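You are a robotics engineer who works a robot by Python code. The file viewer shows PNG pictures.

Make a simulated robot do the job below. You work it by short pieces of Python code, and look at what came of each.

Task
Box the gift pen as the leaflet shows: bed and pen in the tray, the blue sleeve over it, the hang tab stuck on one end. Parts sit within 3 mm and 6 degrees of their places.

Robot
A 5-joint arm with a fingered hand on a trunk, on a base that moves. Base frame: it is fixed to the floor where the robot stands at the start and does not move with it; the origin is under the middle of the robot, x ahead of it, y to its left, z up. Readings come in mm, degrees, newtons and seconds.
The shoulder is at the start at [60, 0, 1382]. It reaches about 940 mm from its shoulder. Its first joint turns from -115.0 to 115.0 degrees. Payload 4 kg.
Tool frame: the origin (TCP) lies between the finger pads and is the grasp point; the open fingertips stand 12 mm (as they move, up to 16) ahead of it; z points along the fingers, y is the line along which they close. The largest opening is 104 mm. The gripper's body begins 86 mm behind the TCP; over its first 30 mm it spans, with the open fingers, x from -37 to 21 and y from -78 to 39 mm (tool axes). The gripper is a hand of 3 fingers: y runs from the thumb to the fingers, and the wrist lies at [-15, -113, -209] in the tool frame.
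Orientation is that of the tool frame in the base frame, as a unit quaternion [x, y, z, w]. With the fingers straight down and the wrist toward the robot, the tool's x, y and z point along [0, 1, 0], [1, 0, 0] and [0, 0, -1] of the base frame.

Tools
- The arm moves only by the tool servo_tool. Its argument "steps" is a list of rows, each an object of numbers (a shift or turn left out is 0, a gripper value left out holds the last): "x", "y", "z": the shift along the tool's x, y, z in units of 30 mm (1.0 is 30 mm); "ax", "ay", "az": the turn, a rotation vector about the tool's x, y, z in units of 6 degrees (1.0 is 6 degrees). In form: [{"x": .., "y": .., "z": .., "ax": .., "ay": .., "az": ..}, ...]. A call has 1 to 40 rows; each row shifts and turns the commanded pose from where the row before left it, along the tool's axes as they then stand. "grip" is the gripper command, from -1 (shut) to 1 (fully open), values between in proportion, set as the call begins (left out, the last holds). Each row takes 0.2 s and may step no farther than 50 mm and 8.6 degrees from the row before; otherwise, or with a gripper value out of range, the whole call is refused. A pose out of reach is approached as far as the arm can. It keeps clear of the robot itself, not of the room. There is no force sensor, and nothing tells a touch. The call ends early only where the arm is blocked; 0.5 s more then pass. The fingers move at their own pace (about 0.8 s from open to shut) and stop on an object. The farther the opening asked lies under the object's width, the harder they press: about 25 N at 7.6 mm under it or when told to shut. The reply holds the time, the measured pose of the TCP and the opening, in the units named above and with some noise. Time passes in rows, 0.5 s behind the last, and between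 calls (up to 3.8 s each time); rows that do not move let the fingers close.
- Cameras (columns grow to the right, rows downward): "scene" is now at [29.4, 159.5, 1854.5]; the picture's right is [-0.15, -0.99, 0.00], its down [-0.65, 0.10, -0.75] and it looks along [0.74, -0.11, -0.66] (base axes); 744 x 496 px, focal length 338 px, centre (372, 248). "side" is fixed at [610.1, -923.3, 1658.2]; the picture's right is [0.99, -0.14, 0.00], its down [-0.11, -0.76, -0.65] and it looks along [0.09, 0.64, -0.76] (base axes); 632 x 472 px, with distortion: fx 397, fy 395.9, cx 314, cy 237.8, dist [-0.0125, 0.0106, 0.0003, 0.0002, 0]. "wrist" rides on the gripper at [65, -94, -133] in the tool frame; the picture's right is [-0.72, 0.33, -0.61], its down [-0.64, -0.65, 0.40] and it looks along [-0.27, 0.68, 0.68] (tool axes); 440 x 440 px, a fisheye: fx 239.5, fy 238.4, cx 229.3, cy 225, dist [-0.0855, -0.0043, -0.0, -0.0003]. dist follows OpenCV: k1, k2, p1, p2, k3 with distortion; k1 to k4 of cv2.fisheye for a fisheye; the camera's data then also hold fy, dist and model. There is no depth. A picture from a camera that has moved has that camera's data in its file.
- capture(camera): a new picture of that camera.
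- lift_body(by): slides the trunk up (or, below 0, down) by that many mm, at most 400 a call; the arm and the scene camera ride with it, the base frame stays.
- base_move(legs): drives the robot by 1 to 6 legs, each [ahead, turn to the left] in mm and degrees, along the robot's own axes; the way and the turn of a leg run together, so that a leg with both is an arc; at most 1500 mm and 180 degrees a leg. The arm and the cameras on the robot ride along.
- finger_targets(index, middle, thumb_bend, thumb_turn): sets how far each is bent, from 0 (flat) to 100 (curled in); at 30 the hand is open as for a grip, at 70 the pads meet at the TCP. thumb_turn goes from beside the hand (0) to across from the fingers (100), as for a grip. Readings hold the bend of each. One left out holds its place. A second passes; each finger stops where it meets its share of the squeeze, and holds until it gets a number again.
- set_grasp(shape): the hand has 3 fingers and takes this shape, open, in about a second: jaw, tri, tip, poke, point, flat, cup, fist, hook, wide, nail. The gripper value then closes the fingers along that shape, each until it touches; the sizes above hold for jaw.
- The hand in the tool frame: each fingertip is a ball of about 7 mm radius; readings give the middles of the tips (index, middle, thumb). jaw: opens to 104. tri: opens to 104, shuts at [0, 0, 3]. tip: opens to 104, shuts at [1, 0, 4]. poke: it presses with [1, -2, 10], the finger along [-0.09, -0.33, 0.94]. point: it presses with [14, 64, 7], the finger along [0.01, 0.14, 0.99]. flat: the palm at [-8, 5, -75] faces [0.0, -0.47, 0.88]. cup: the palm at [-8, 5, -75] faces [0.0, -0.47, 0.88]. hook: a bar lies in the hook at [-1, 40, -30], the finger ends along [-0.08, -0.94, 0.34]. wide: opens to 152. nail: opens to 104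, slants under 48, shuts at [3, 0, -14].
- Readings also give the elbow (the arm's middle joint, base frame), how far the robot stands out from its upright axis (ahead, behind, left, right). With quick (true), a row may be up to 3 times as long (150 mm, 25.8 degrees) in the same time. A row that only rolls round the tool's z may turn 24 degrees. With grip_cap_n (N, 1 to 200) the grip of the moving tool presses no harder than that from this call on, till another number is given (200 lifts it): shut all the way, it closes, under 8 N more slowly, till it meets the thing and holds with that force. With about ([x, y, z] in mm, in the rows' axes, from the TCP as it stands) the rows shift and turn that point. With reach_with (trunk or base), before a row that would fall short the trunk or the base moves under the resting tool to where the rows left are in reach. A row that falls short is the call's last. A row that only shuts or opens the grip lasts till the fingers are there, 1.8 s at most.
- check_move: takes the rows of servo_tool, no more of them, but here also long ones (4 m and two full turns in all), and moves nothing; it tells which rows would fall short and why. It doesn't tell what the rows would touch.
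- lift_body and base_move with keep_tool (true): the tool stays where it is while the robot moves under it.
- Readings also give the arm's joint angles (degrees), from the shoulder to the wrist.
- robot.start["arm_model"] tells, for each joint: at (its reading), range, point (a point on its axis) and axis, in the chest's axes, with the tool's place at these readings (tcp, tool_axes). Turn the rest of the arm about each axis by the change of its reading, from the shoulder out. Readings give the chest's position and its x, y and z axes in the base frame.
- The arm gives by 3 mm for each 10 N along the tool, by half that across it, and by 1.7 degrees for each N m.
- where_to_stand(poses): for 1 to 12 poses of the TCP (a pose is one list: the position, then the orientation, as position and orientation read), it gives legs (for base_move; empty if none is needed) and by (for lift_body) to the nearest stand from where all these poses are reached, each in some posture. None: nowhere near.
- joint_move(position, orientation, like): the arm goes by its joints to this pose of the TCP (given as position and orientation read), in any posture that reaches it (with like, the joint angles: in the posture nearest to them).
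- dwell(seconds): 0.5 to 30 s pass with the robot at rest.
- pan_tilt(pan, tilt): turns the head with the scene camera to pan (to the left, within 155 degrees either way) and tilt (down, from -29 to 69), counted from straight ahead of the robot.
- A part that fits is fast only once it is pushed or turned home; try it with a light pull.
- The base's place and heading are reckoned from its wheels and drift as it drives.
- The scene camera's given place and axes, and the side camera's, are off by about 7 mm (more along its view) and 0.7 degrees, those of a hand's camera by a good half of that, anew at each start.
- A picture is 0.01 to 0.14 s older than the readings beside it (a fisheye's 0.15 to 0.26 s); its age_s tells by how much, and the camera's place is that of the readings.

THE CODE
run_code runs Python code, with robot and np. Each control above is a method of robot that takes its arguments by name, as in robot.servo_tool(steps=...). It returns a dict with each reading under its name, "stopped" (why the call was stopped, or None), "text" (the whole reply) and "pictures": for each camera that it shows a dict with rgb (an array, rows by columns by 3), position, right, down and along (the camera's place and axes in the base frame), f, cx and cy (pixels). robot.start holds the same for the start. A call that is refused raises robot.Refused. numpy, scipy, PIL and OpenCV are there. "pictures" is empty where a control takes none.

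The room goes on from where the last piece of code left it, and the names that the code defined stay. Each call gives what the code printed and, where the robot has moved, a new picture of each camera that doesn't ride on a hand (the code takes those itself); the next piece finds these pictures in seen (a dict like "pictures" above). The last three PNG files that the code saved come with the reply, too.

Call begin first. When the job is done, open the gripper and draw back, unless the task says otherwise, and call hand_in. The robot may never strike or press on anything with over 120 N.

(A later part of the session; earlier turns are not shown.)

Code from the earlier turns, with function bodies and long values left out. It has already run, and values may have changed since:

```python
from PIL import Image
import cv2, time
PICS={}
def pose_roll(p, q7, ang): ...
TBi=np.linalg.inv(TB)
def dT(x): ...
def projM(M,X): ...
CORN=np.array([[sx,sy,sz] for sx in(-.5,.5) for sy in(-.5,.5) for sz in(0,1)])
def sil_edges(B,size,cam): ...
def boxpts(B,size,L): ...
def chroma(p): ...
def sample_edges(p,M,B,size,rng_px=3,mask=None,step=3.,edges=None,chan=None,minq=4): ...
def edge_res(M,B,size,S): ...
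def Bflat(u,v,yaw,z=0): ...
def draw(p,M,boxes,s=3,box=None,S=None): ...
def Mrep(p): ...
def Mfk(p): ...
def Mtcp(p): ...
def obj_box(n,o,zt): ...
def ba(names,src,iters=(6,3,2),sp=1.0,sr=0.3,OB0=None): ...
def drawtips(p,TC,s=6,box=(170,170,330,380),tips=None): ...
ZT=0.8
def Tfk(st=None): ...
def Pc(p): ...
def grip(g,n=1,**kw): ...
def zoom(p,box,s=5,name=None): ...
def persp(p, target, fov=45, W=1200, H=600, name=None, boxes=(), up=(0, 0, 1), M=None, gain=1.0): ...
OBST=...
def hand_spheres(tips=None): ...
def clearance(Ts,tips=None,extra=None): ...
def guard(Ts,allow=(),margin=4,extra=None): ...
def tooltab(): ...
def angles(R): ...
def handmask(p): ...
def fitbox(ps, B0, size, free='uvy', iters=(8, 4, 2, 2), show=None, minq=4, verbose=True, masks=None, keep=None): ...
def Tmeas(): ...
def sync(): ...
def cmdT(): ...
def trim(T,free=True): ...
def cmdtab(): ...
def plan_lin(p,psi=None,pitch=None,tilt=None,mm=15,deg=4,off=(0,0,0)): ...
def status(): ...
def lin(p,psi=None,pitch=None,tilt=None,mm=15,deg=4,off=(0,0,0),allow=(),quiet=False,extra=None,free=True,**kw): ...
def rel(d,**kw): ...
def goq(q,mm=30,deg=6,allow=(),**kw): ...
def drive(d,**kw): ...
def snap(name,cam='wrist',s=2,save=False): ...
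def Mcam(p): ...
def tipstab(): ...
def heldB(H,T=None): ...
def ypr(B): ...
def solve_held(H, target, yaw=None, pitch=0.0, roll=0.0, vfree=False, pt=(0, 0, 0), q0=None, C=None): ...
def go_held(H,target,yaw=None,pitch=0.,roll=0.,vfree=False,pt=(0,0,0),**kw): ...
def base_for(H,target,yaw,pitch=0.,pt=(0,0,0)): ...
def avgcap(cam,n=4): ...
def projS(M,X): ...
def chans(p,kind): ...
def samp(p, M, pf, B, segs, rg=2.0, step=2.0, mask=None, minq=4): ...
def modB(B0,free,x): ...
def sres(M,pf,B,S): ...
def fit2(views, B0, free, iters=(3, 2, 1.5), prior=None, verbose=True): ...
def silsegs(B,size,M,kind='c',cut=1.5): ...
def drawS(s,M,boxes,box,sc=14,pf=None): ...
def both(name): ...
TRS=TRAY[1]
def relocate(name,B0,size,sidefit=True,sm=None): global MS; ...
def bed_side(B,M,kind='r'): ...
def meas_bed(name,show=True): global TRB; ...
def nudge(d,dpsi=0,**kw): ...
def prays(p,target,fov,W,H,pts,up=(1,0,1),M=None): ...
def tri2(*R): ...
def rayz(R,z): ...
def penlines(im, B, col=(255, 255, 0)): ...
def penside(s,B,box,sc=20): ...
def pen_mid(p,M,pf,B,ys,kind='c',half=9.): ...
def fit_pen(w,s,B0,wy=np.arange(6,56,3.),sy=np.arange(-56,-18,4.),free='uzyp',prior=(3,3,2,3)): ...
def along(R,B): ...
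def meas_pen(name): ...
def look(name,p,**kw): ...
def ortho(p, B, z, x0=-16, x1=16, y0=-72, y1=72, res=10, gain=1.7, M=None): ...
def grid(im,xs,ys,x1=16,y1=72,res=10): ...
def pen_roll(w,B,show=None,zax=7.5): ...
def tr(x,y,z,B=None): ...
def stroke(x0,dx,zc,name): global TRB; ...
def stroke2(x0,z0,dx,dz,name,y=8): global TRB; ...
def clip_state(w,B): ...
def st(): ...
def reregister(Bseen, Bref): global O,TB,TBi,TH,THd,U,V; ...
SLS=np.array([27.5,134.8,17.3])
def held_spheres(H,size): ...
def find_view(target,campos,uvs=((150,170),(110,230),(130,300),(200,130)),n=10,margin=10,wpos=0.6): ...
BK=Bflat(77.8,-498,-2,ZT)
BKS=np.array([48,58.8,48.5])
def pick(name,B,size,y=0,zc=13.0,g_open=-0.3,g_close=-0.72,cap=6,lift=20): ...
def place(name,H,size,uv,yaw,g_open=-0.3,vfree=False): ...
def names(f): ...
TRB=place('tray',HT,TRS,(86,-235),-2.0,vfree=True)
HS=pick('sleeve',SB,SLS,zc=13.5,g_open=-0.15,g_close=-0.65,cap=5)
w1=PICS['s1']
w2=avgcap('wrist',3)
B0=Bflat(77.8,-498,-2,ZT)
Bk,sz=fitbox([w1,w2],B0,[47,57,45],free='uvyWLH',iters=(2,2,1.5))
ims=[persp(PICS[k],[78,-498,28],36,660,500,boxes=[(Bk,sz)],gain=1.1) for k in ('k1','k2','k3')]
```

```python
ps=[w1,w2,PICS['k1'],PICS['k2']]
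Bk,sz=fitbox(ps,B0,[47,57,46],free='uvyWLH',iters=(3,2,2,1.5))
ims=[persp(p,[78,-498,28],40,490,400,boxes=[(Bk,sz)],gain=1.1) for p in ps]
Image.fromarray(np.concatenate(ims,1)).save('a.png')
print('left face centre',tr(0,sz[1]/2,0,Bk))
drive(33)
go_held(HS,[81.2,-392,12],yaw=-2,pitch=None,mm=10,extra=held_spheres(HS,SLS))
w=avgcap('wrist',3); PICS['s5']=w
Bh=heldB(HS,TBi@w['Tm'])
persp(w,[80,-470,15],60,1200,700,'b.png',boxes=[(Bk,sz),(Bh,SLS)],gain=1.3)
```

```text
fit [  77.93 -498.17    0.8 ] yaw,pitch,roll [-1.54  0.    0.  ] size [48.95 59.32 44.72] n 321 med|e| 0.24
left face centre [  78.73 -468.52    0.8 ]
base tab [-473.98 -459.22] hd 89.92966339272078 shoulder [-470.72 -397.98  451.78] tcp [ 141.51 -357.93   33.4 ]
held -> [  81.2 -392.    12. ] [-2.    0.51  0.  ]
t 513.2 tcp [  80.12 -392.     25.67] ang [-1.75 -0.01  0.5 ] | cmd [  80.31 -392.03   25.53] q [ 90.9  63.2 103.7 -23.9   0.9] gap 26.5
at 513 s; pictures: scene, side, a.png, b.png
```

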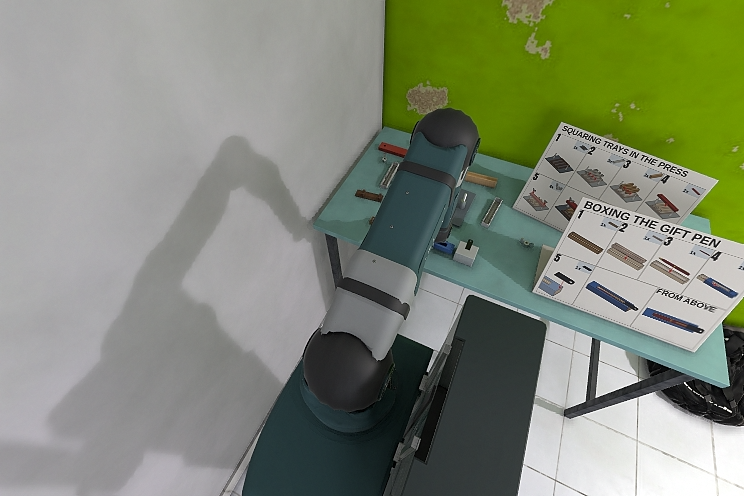

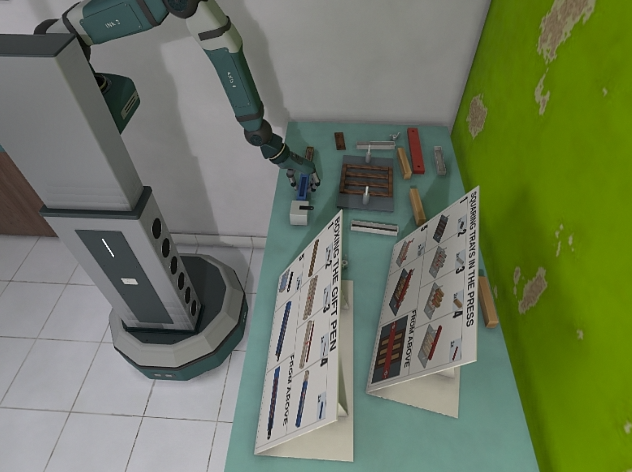

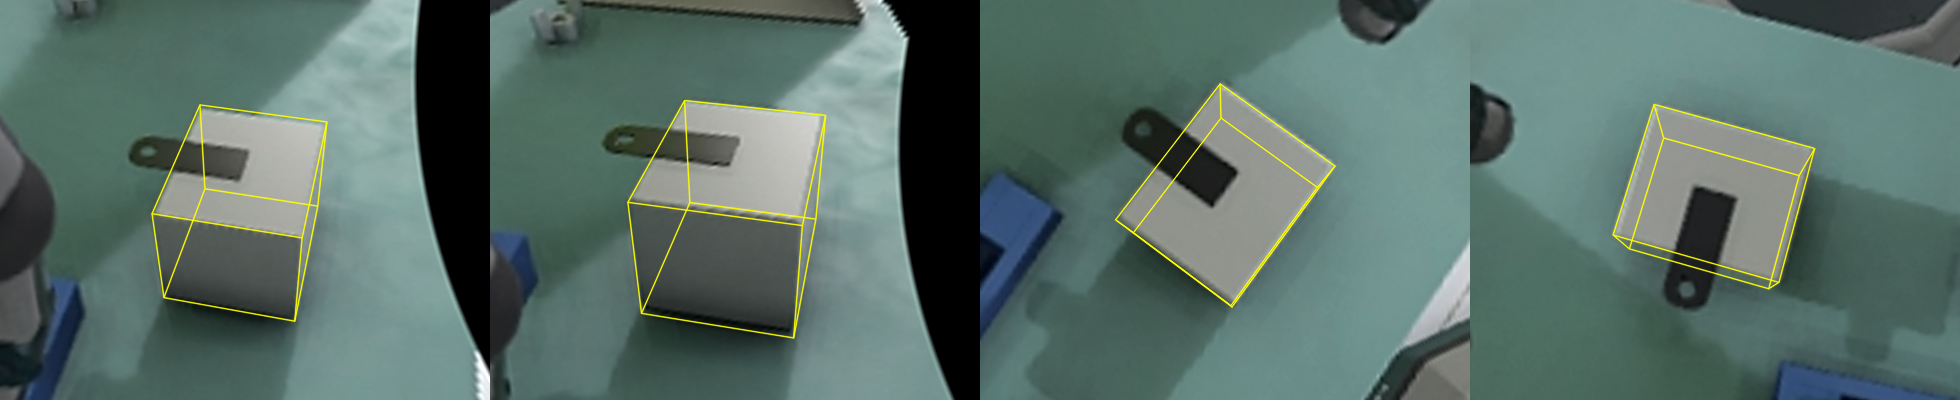

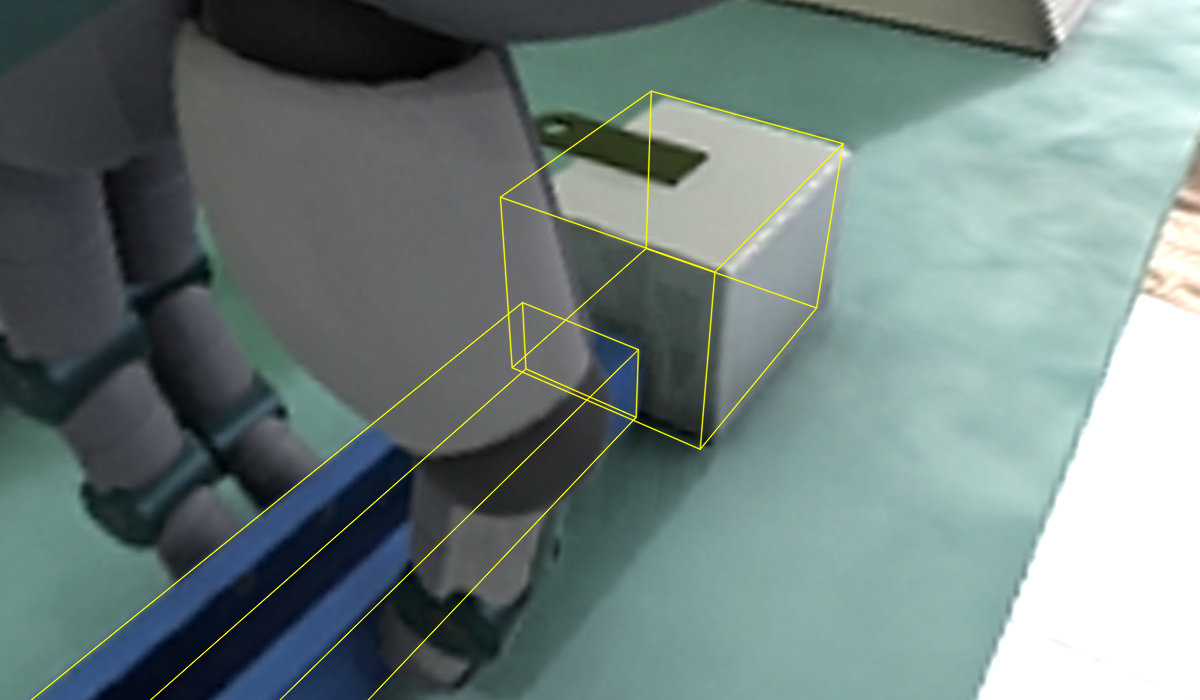

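```python
BK=Bk.copy(); BKS=sz.copy(); OBST['block']=(BK,BKS); OBST['tab']=(Bflat(99,-498,-2,45.5),[42,16,3])
mk=handmask(w).copy()
c=projM(Mcam(w),boxpts(Bh,np.array(SLS)+3,CORN)); m=np.zeros((440,440),np.uint8); cv2.fillConvexPoly(m,cv2.convexHull(c.astype(np.int32)),1)
Bn,_=fitbox([w],BK,BKS,iters=(4,3,2,2),masks=[mk|(m>0)])
Bs,_=fitbox([w],Bh,SLS,iters=(3,2,2))
Bt,_=fitbox([w],TRB,TRS,iters=(4,2,2))
persp(w,[80,-470,15],60,1200,700,'b.png',boxes=[(Bn,BKS),(Bs,SLS)],gain=1.3)
print(np.linalg.inv(Bn)@Bs@np.array([0,-SLS[1]/2,0,1]), BKS[1]/2)
```

```text
fit [  74.4  -496.66    0.8 ] yaw,pitch,roll [-1.18  0.    0.  ] size [48.95 59.32 44.72] n 50 med|e| 0.15
fit [  80.77 -391.94   12.29] yaw,pitch,roll [-1.92  0.4  -0.02] size [ 27.5 134.8  17.3] n 67 med|e| 0.03
fit [  85.2  -238.53    0.8 ] yaw,pitch,roll [-3.  0.  0.] size [ 24.  134.3  15.1] n 148 med|e| 0.21
[ 3.35 37.44 11.01  1.  ] 29.66062395430018
at 513 s; pictures: b.png
```

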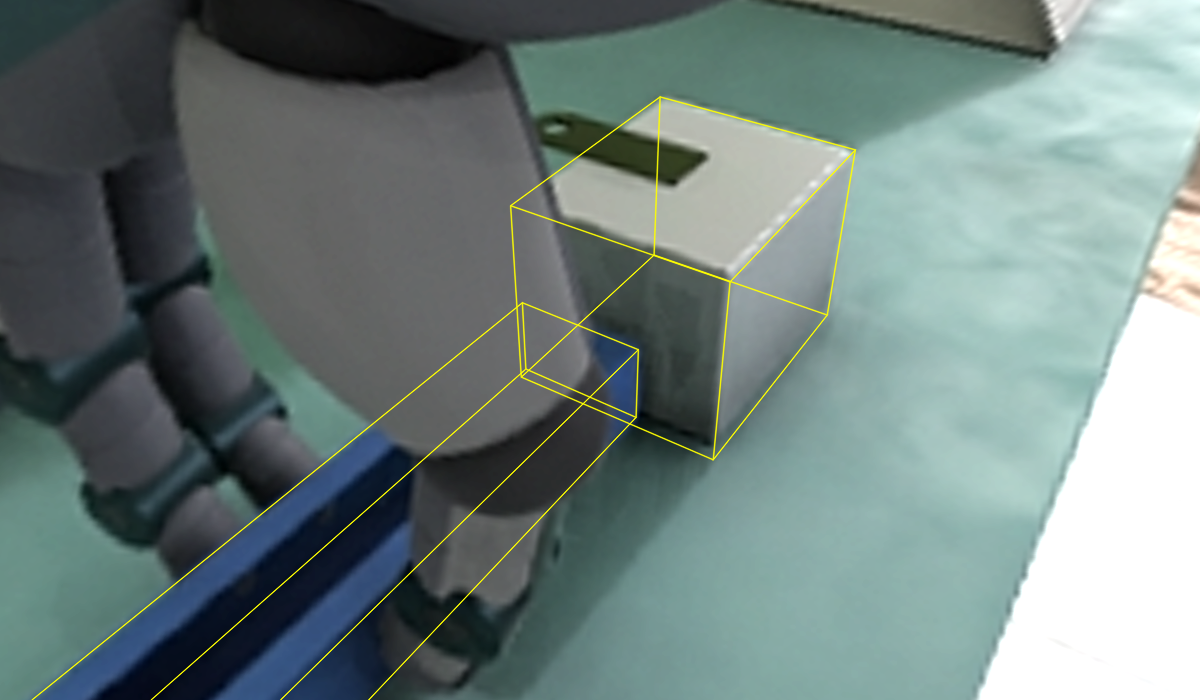

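```python
HS=np.linalg.inv(TBi@w['Tm'])@Bs
go_held(HS,[80,-398,4],yaw=-2,pitch=None,mm=5,allow=('table',))
go_held(HS,[80,-398,1.3],yaw=-2,pitch=None,mm=3,allow=('table',),free=False)
w=avgcap('wrist',3); Bh=heldB(HS,TBi@w['Tm']); print(Bh[:3,3],ypr(Bh))
im=ortho(w,Bflat(78,-470,-2,0),ZT,x0=-35,x1=15,y0=-25,y1=35,res=14,gain=2.2)
Image.fromarray(grid(im,[],[0],15,35,14)).save('a.png')
persp(w,[70,-468,10],25,1000,700,'b.png',gain=2.0)
```

```text
held -> [  80. -398.    4.] [-2.    0.12  0.  ]
t 514.1 tcp [  78.92 -398.22   17.76] ang [-1.94  0.11  0.24] | cmd [  79.21 -398.07   17.51] q [ 91.5  64.4 103.1 -24.4   0.4] gap 26.5
held -> [  80.  -398.     1.3] [-2.    0.11  0.  ]
t 514.7 tcp [  78.   -397.71   14.21] ang [-1.94  0.11  0.24] | cmd [  79.36 -397.99   14.68] q [ 91.5  64.9 102.8 -24.6   0.4] gap 26.5
[  78.63 -397.71    0.82] [-2.1   0.14  0.1 ]
at 515 s; pictures: scene, side, a.png, b.png
```

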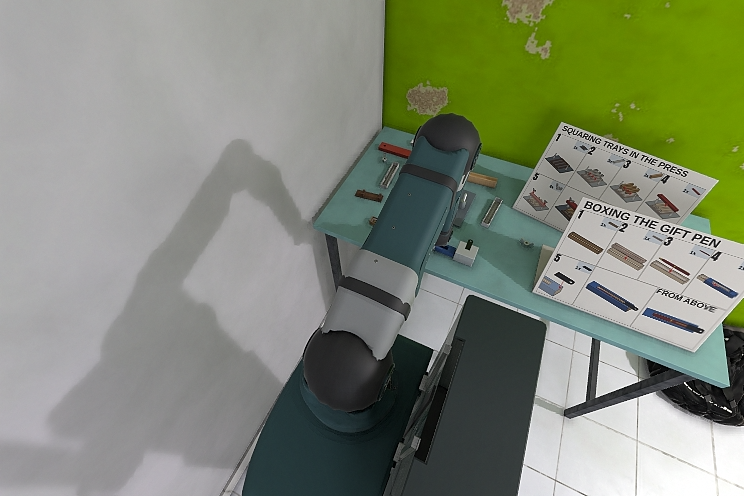

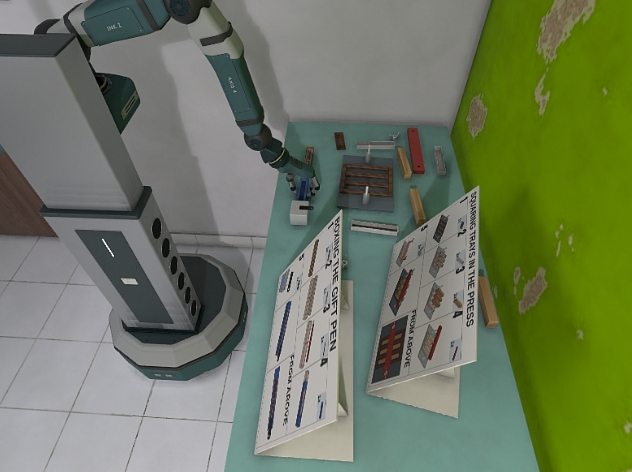

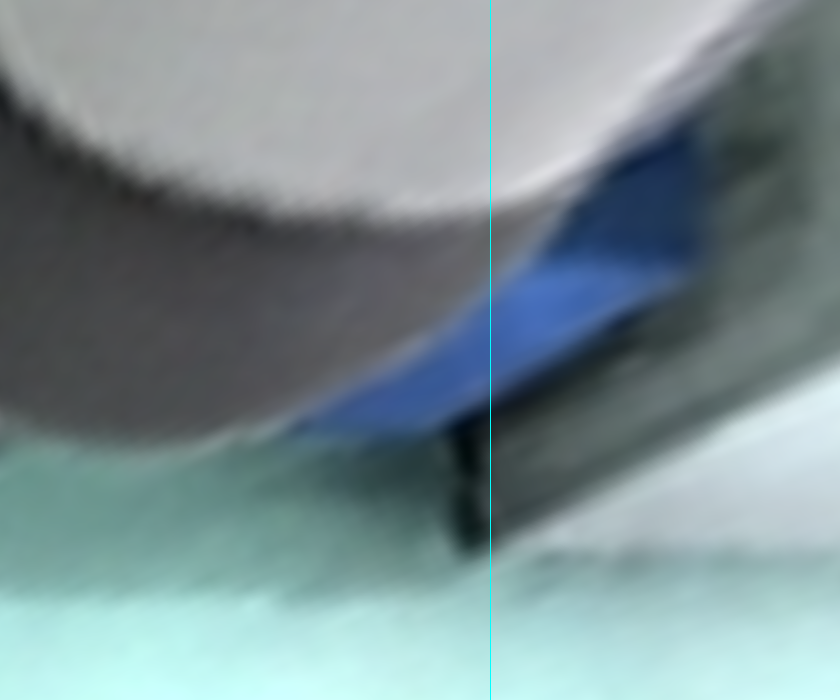

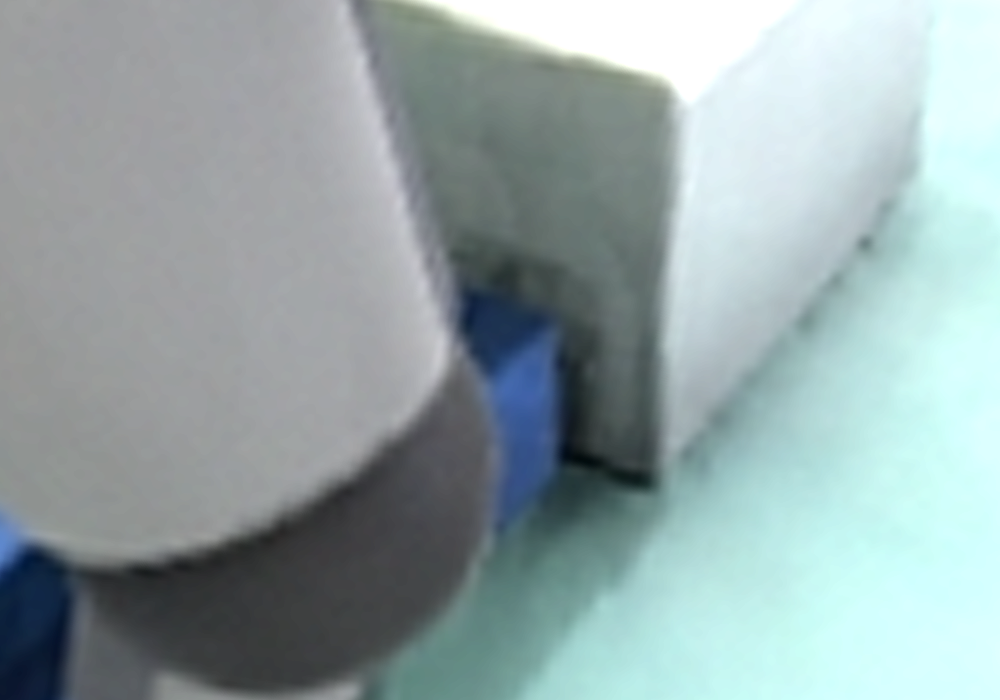

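```python
go_held(HS,[80,-400.6,1.1],yaw=-2,pitch=None,mm=2,allow=('table',),free=False)
w=avgcap('wrist',3); Bh=heldB(HS,TBi@w['Tm']); print(Bh[:3,3],ypr(Bh))
im=ortho(w,Bflat(78,-470,-2,0),ZT,x0=-35,x1=15,y0=-25,y1=35,res=14,gain=2.2)
Image.fromarray(grid(im,[],[0],15,35,14)).save('a.png')
grip(-0.15,2); rel([0,0,55],mm=8,allow=('table',),quiet=True)
w=avgcap('wrist',3); SB,_=fitbox([w],Bflat(Bh[0,3],Bh[1,3],-2,ZT),SLS,iters=(4,3,2,2)); OBST['sleeve']=(SB,SLS)
Bt,_=fitbox([w],TRB,TRS,iters=(4,2,2))
persp(w,[80,-360,8],95,1500,600,'b.png',boxes=[(SB,SLS),(Bt,TRS)],up=(1,0,1),gain=1.3)
```

```text
held -> [  80.  -400.6    1.1] [-2.   -0.08  0.  ]
t 515.5 tcp [  79.05 -400.54   14.62] ang [-2.08  0.03  0.1 ] | cmd [  79.36 -400.55   14.48] q [ 91.8  64.9 102.7 -24.6   0.2] gap 26.5
[  79.68 -400.58    1.23] [-2.25  0.01  0.03]
gap 44.3 bend [53.0, 53.0, 53.0, 100.0] tips [[9.4, 29.4, 3.7], [-9.4, 29.2, 4.3], [0.8, -29.4, 2.8]] 
fit [  79.82 -400.31    0.8 ] yaw,pitch,roll [-2.01  0.    0.  ] size [ 27.5 134.8  17.3] n 105 med|e| 0.04
fit [  87.35 -236.76    0.8 ] yaw,pitch,roll [-2.86  0.    0.  ] size [ 24.  134.3  15.1] n 160 med|e| 0.13
at 519 s; pictures: scene, side, a.png, b.png
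```

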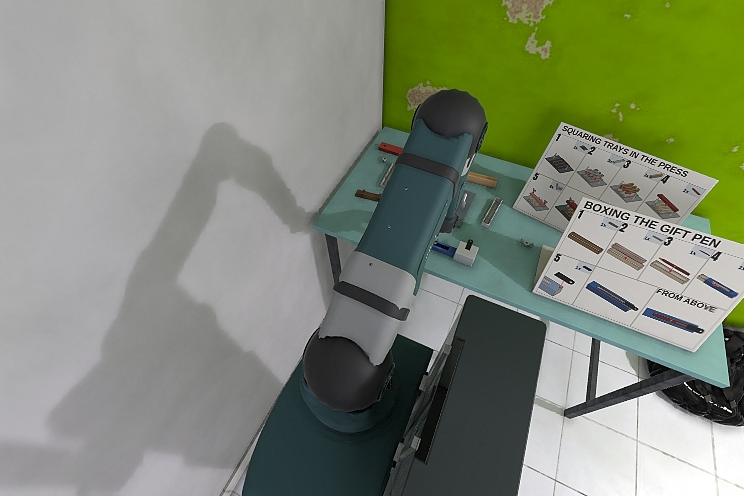

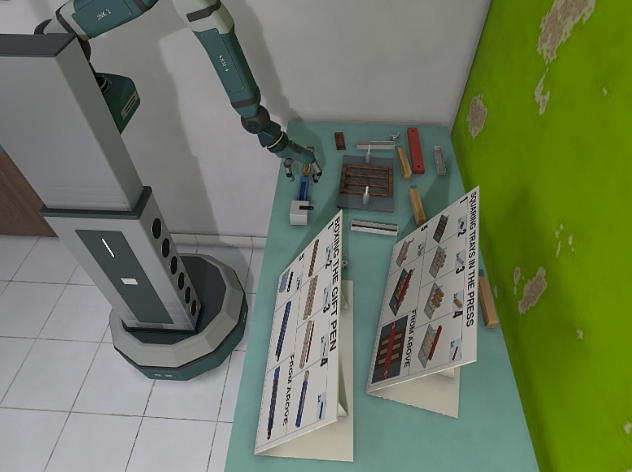

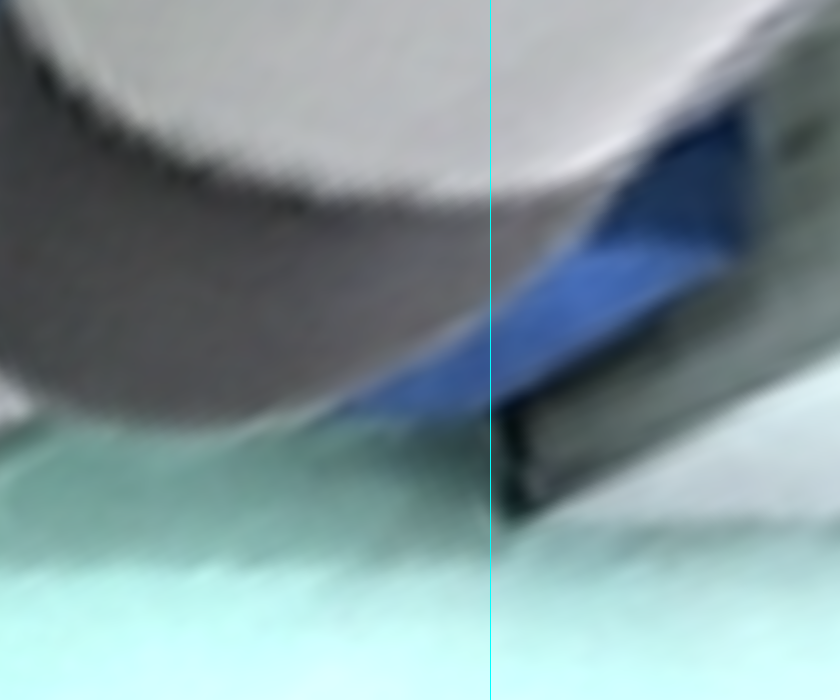

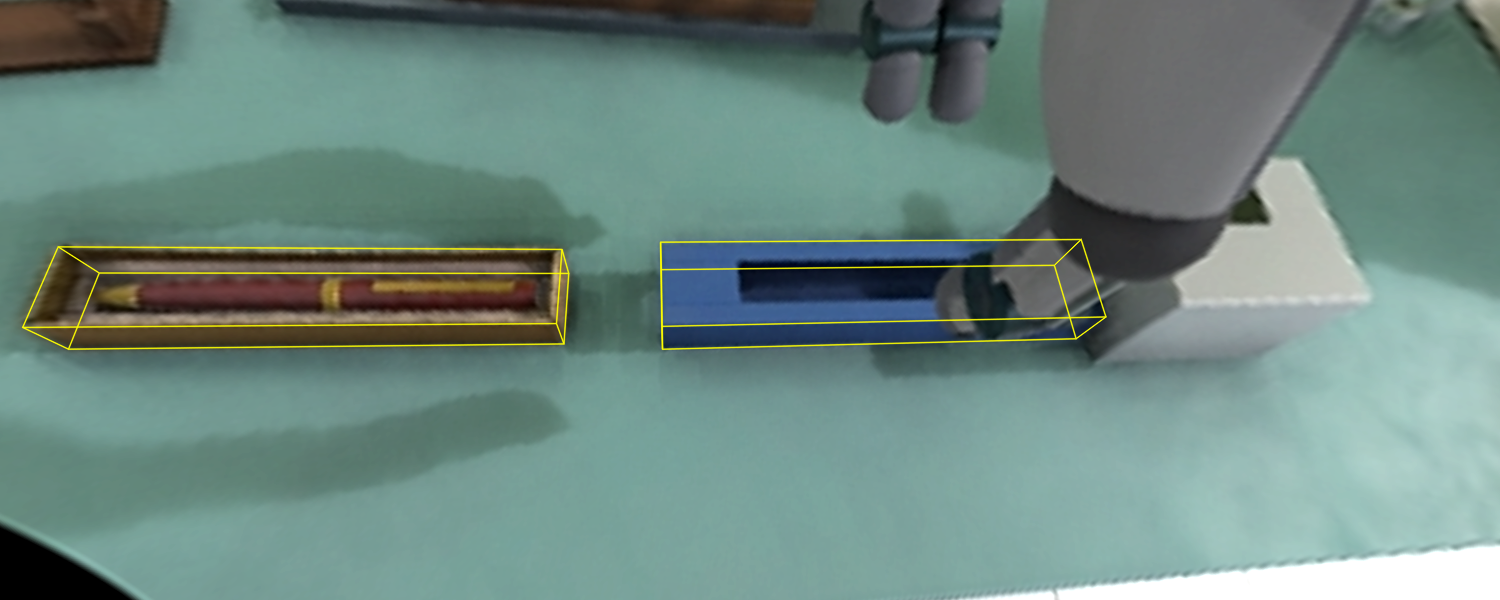

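```python
TRB=Bt; OBST['tray']=(TRB,TRS)
rel([0,0,30],quiet=True)
w=look('j1',[150,-520,105],tilt=0,pitch=0)
Bn,_=fitbox([w],BK,BKS,iters=(4,3,2,2)); Bs,_=fitbox([w],SB,SLS,iters=(3,2,2))
persp(w,[80,-470,15],50,1200,700,'a.png',up=(1,0,1),gain=1.3)
persp(w,[80,-470,15],50,1200,700,'b.png',boxes=[(Bn,BKS),(Bs,SLS)],up=(1,0,1),gain=1.3)
print(np.linalg.inv(Bn)@Bs@np.array([0,-SLS[1]/2,0,1]), BKS[1]/2, Mcam(w)[:3,3])
```

```text
t 521.4 tcp [ 149.53 -517.99  107.01] ang [-12.44   0.31   0.11] | cmd [ 149.91 -519.6   105.4 ] q [102.2  57.5  92.   -6.2   0.1] gap 44.3
fit [  77.7  -499.25    0.8 ] yaw,pitch,roll [-1.82  0.    0.  ] size [48.95 59.32 44.72] n 107 med|e| 0.21
fit [  78.37 -423.69    0.8 ] yaw,pitch,roll [-1.9  0.   0. ] size [ 27.5 134.8  17.3] n 104 med|e| 0.17
[-1.82  8.14  0.    1.  ] 29.66062395430018 [  73.79 -433.73  234.02]
at 522 s; pictures: scene, side, a.png, b.png
```

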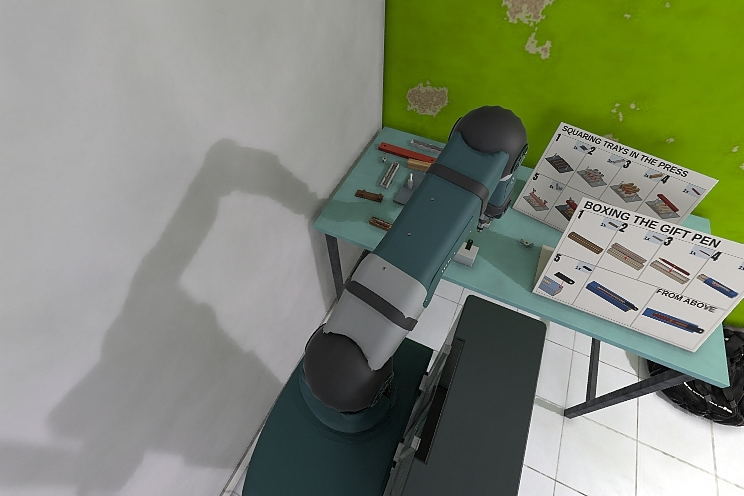

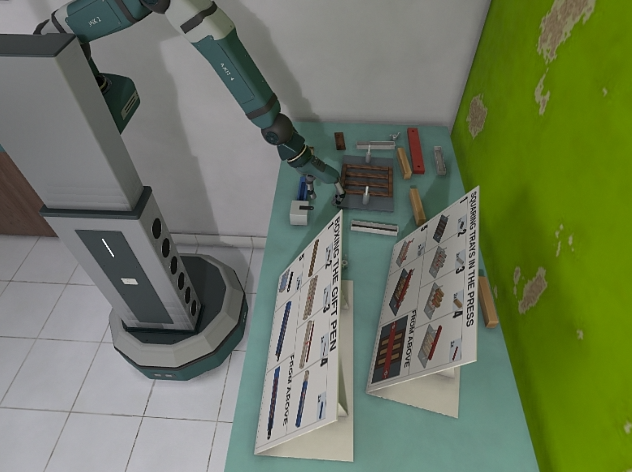

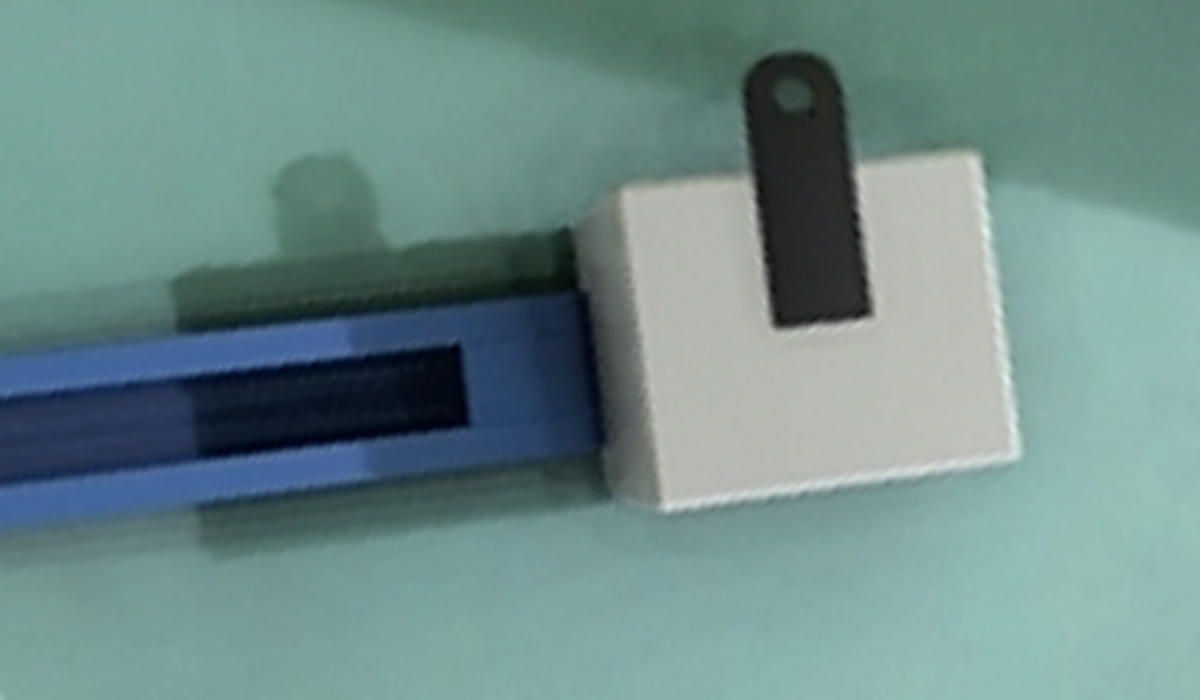

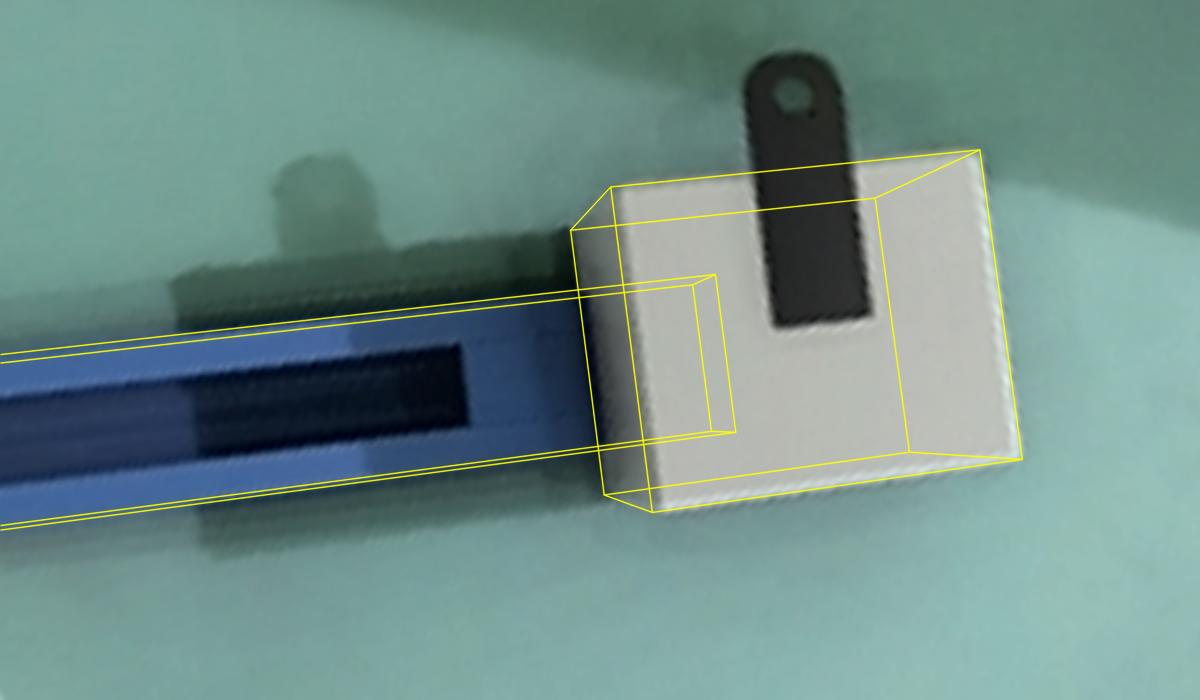

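```python
lin([100,-400,105],tilt=0,pitch=0,mm=25,quiet=True)
drive(135)
w=look('t5',tr(0,-30,80,TRB),tilt=0,pitch=0)
TRB,_=fitbox([w],TRB,TRS,iters=(5,3,2,2)); Bs,_=fitbox([w],SB,SLS,iters=(4,3,2,2))
persp(w,[80,-300,8],80,1500,600,'b.png',boxes=[(Bs,SLS),(TRB,TRS)],up=(1,0,1),gain=1.3)
HT=pick('tray',TRB,TRS,y=15,zc=13.4,lift=12)
print(np.round(HT,3))
```

```text
base tab [-469.6 -327.9] hd 90.12966339272077 shoulder [-470.02 -262.51  451.76] tcp [ 100.57 -265.06  104.1 ]
t 526.6 tcp [  85.9  -264.87   79.53] ang [-1.59 -0.28 -0.1 ] | cmd [  85.87 -265.8    80.17] q [ 91.6  55.1 107.6 -20.   -0.2] gap 44.3
fit [  86.25 -237.44    0.8 ] yaw,pitch,roll [-2.92  0.    0.  ] size [ 24.  134.3  15.1] n 132 med|e| 0.19
fit [  79.01 -400.64    0.8 ] yaw,pitch,roll [-2.05  0.    0.  ] size [ 27.5 134.8  17.3] n 118 med|e| 0.05
gap 35.1 bend [56.0, 56.0, 57.0, 100.0] tips [[8.7, 25.5, 4.0], [-8.9, 24.7, 4.3], [-0.1, -24.7, 2.7]] 
fit [  83.56 -237.62    0.8 ] yaw,pitch,roll [-3.8  0.   0. ] size [ 24.  134.3  15.1] n 79 med|e| 0.25
t 531.3 tcp [  86.48 -221.56   14.78] ang [-2.94  0.09  3.98] | cmd [  86.47 -222.39   14.32] q [ 87.5  65.5 101.2 -23.8   6.6] gap 36.9
fit [  86.18 -236.96    0.8 ] yaw,pitch,roll [-2.47  0.    0.  ] size [ 24.  134.3  15.1] n 66 med|e| 0.22
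[[ 25.21  24.14  10.55]
 [ 26.07   7.08   9.26]
 [-26.56  15.28  11.49]]
gap 20.9 bend [62.0, 62.0, 62.0, 100.0] tips [[7.9, 17.6, 4.0], [-9.1, 16.9, 4.1], [0.1, -19.0, 3.3]] 
fit [  84.84 -237.31    0.8 ] yaw,pitch,roll [-2.23  0.    0.  ] size [ 24.  134.3  15.1] n 59 med|e| 0.22
t 534.2 tcp [  86.32 -222.64   27.14] ang [-3.    0.02  3.99] | cmd [  86.44 -222.44   26.48] q [ 87.6  63.4 102.6 -23.2   6.6] gap 21.4
[[  0.01   1.     0.07 -16.68]
 [  1.    -0.01  -0.    -0.29]
 [ -0.     0.07  -1.    12.73]
 [  0.     0.     0.     1.  ]]
at 534 s; pictures: scene, side, b.png, c.png
```

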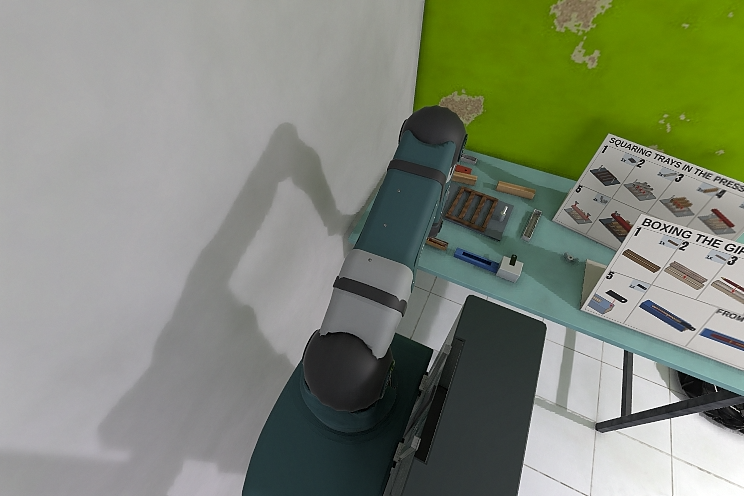

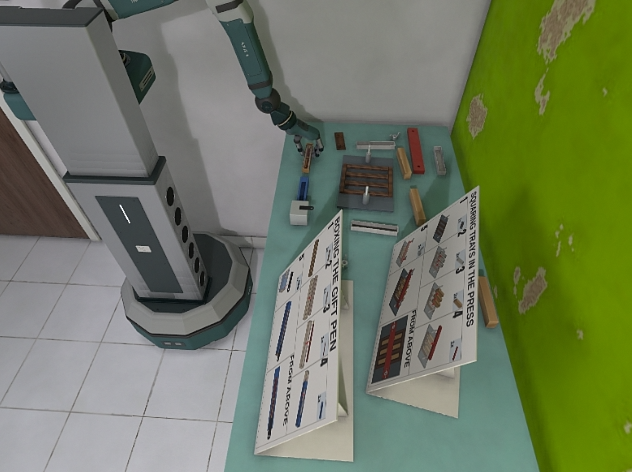

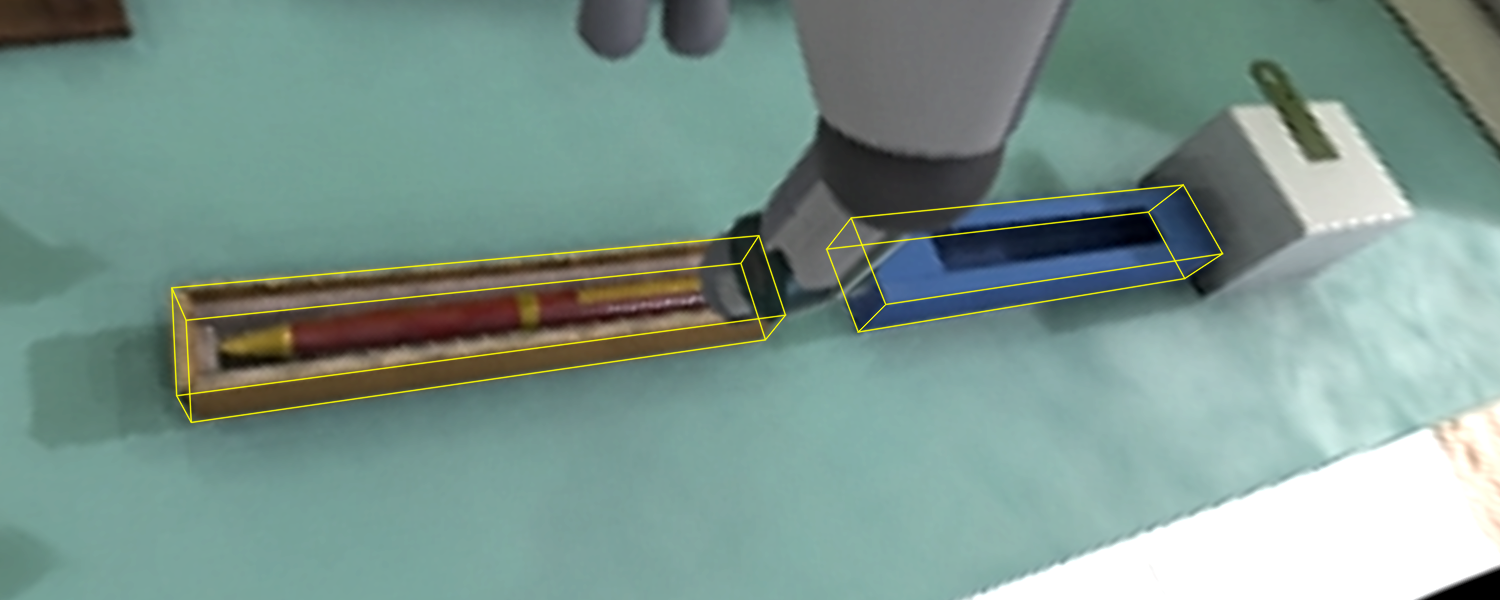

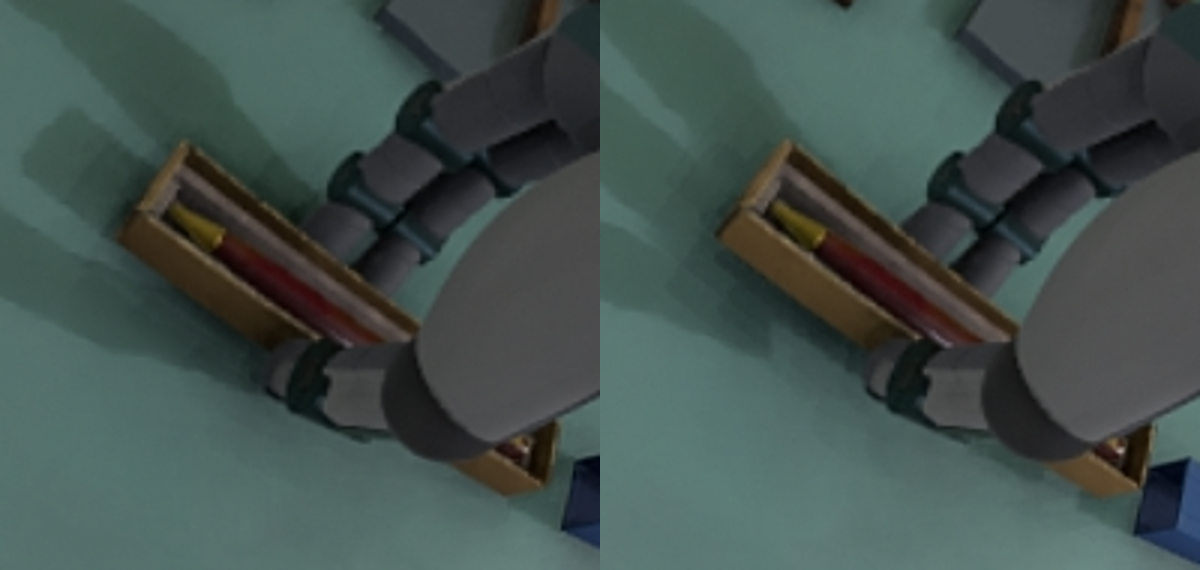

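```python
SB=Bs.copy(); OBST['sleeve']=(SB,SLS)
NOSE=(0,-TRS[1]/2,0)
rel([0,0,14],quiet=True)
tgt=tr(0,SLS[1]/2+2,1.3,SB); d=base_for(HT,tgt,-2.0,pitch=4.0,pt=NOSE); print(tgt,d)
# swing left by the same amount first, so the nose never passes over the sleeve
go_held(HT,tr(0,SLS[1]/2+25-d*0.5,26,SB),yaw=-2.0,pitch=None,pt=NOSE,mm=10)
drive(d*0.5)
go_held(HT,tr(0,SLS[1]/2+25-d*0.5,26,SB),yaw=-2.0,pitch=None,pt=NOSE,mm=10)
drive(base_for(HT,tgt,-2.0,pitch=4.0,pt=NOSE))
go_held(HT,tr(0,SLS[1]/2+12,8,SB),yaw=-2.0,pitch=None,pt=NOSE,mm=6)
w,s=both('i1'); Bh=heldB(HT,TBi@w['Tm'])
persp(w,tr(0,70,8,SB),32,1300,700,'a.png',boxes=[(Bh,TRS),(SB,SLS)],up=(1,0,1),gain=1.5)
persp(w,tr(0,70,8,SB),32,1300,700,'b.png',up=(1,0,1),gain=1.5)
```

```text
[  81.5  -331.28    2.1 ] -84.39780538352213
held -> [  86.17 -199.09   29.85] [-2.   2.6 -0. ]
t 535.9 tcp [  86.41 -183.78   45.02] ang [-2.89  0.33  6.67] | cmd [  87.04 -183.96   44.53] q [ 83.9  61.  103.7 -21.9  11.1] gap 21.4
base tab [-472.07 -368.48] hd 89.92966339272078 shoulder [-471.07 -306.57  451.08] tcp [  87.04 -226.57   45.  ]
held -> [  86.16 -199.35   33.49] [-2.    5.72  0.  ]
t 539.2 tcp [  87.77 -185.36   49.35] ang [-2.55  0.    9.51] | cmd [  87.47 -185.22   49.09] q [ 80.   61.  102.9 -21.9  15.5] gap 21.4
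base tab [-469.02 -411.72] hd 89.82966339272079 shoulder [-470.77 -347.4   451.06] tcp [  86.93 -225.98   48.2 ]
held -> [  84.19 -254.4    14.27] [-2.    4.67  0.  ]
t 542.7 tcp [  85.51 -240.02   29.96] ang [-2.57  0.18  8.55] | cmd [  85.35 -239.94   29.66] q [ 81.3  63.7 101.8 -23.2  14. ] gap 20.4
at 543 s; pictures: scene, side, a.png, b.png
```

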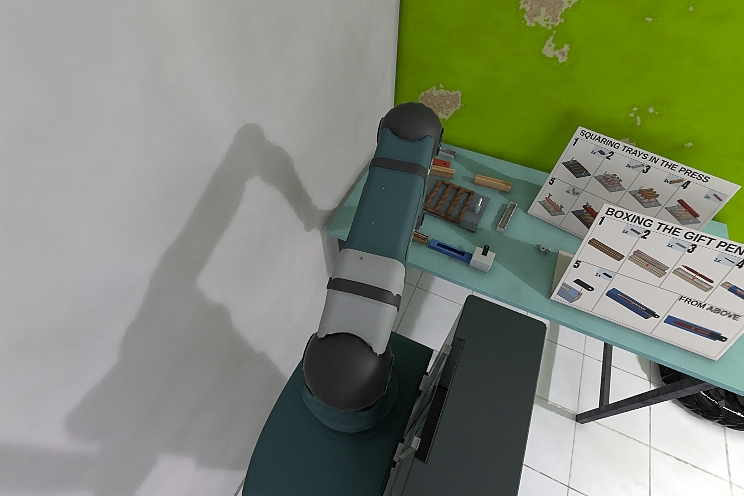

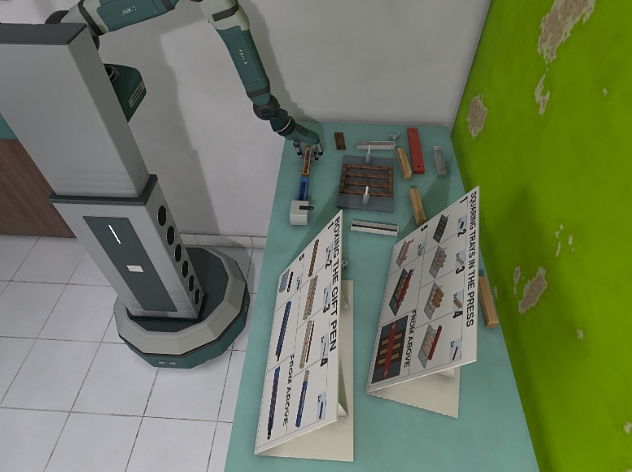

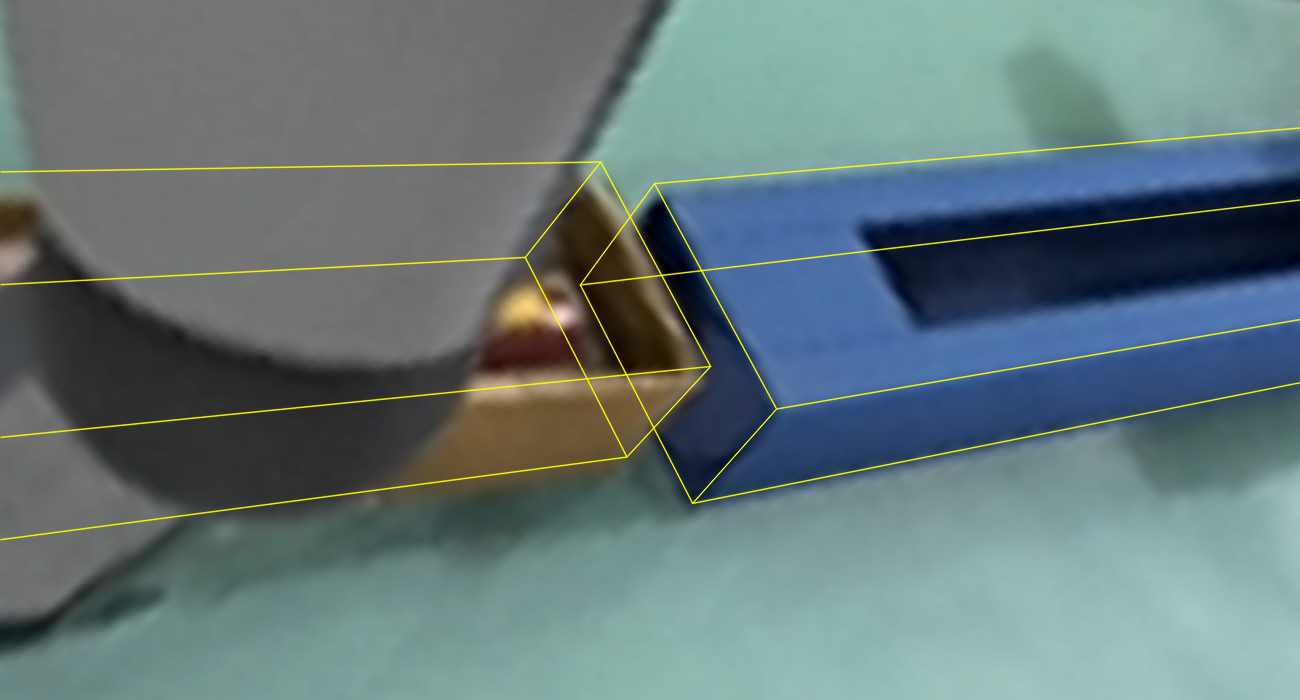

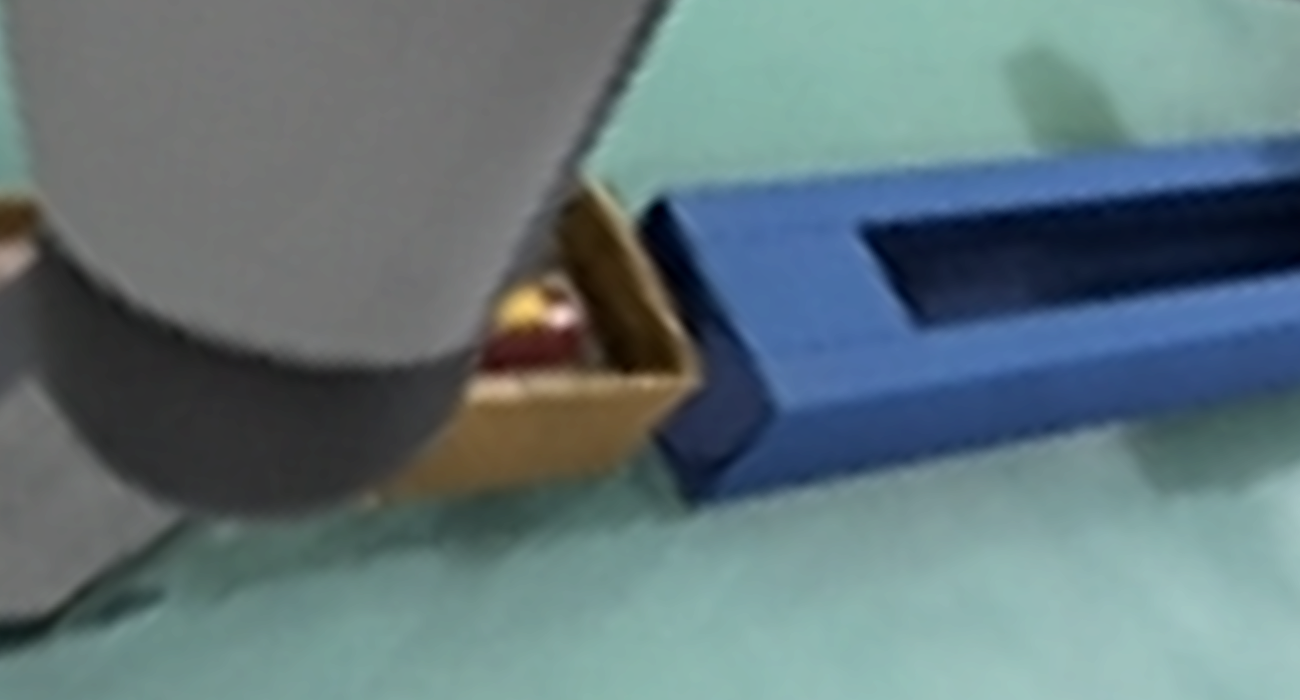

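```python
def boxmask(p,B,size,grow=1.5):
    B=B.copy(); B[:3,3]-=B[:3,2]*grow
    c=projM(Mcam(p),boxpts(B,np.array(size,float)+2*grow,np.array([[x,y,z] for x in(-.5,.5) for y in np.linspace(-.5,.5,9) for z in(0,1)])))
    m=np.zeros((440,440),np.uint8); c=c.reshape(2,9,2,2)
    for i in range(8): cv2.fillConvexPoly(m,cv2.convexHull(np.round(c[:,i:i+2].reshape(-1,2)).astype(np.int32)),1)
    return m>0
def fitpair(w,Bt0,Bs0,tfree='uvzyp',sfree='uvy',show=True,fov=32):
    hm=handmask(w)
    Bt,_=fitbox([w],Bt0,TRS,free=tfree,iters=(3,2,1.5,1.5),masks=[hm])
    Bs,_=fitbox([w],Bs0,SLS,free=sfree,iters=(2,1.5,1.5),masks=[hm|boxmask(w,Bt,TRS)])
    R=np.linalg.inv(Bs)@Bt; print('nose bottom in sleeve frame',(R@np.array([0,-TRS[1]/2,0,1]))[:3]-[0,SLS[1]/2,0],'rel ypr',ypr(R))
    if show:
        a=persp(w,tr(0,70,8,Bs),fov,1000,500,boxes=[(Bt,TRS),(Bs,SLS)],up=(1,0,1),gain=1.5); b=persp(w,tr(0,70,8,Bs),fov,1000,500,up=(1,0,1),gain=1.5)
        c=persp(w,tr(0,35,8,Bt),40,1000,500,boxes=[(Bt,TRS)],up=(1,0,1),gain=1.5); d=persp(w,tr(0,0,8,Bs),40,1000,500,boxes=[(Bs,SLS)],up=(1,0,1),gain=1.5)
        Image.fromarray(np.concatenate([np.concatenate([a,b],1),np.concatenate([c,d],1)],0)[:,:2000]).save('a.png')
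    return Bt,Bs
Bt,Bs=fitpair(w,Bh,SB)
print(np.linalg.inv(Bh)@Bt)
```

```text
fit [  83.99 -255.01   14.22] yaw,pitch,roll [-1.45  5.65  0.13] size [ 24.  134.3  15.1] n 59 med|e| 0.19
fit [  78.37 -399.9     0.8 ] yaw,pitch,roll [-2.02  0.    0.  ] size [ 27.5 134.8  17.3] n 145 med|e| 0.21
nose bottom in sleeve frame [ 1.17 10.78  6.81] rel ypr [0.56 5.65 0.13]
[[ 1.   -0.01  0.   -0.64]
 [ 0.01  1.   -0.02 -0.52]
 [-0.    0.02  1.   -0.23]
 [ 0.    0.    0.    1.  ]]
at 543 s; pictures: a.png
```

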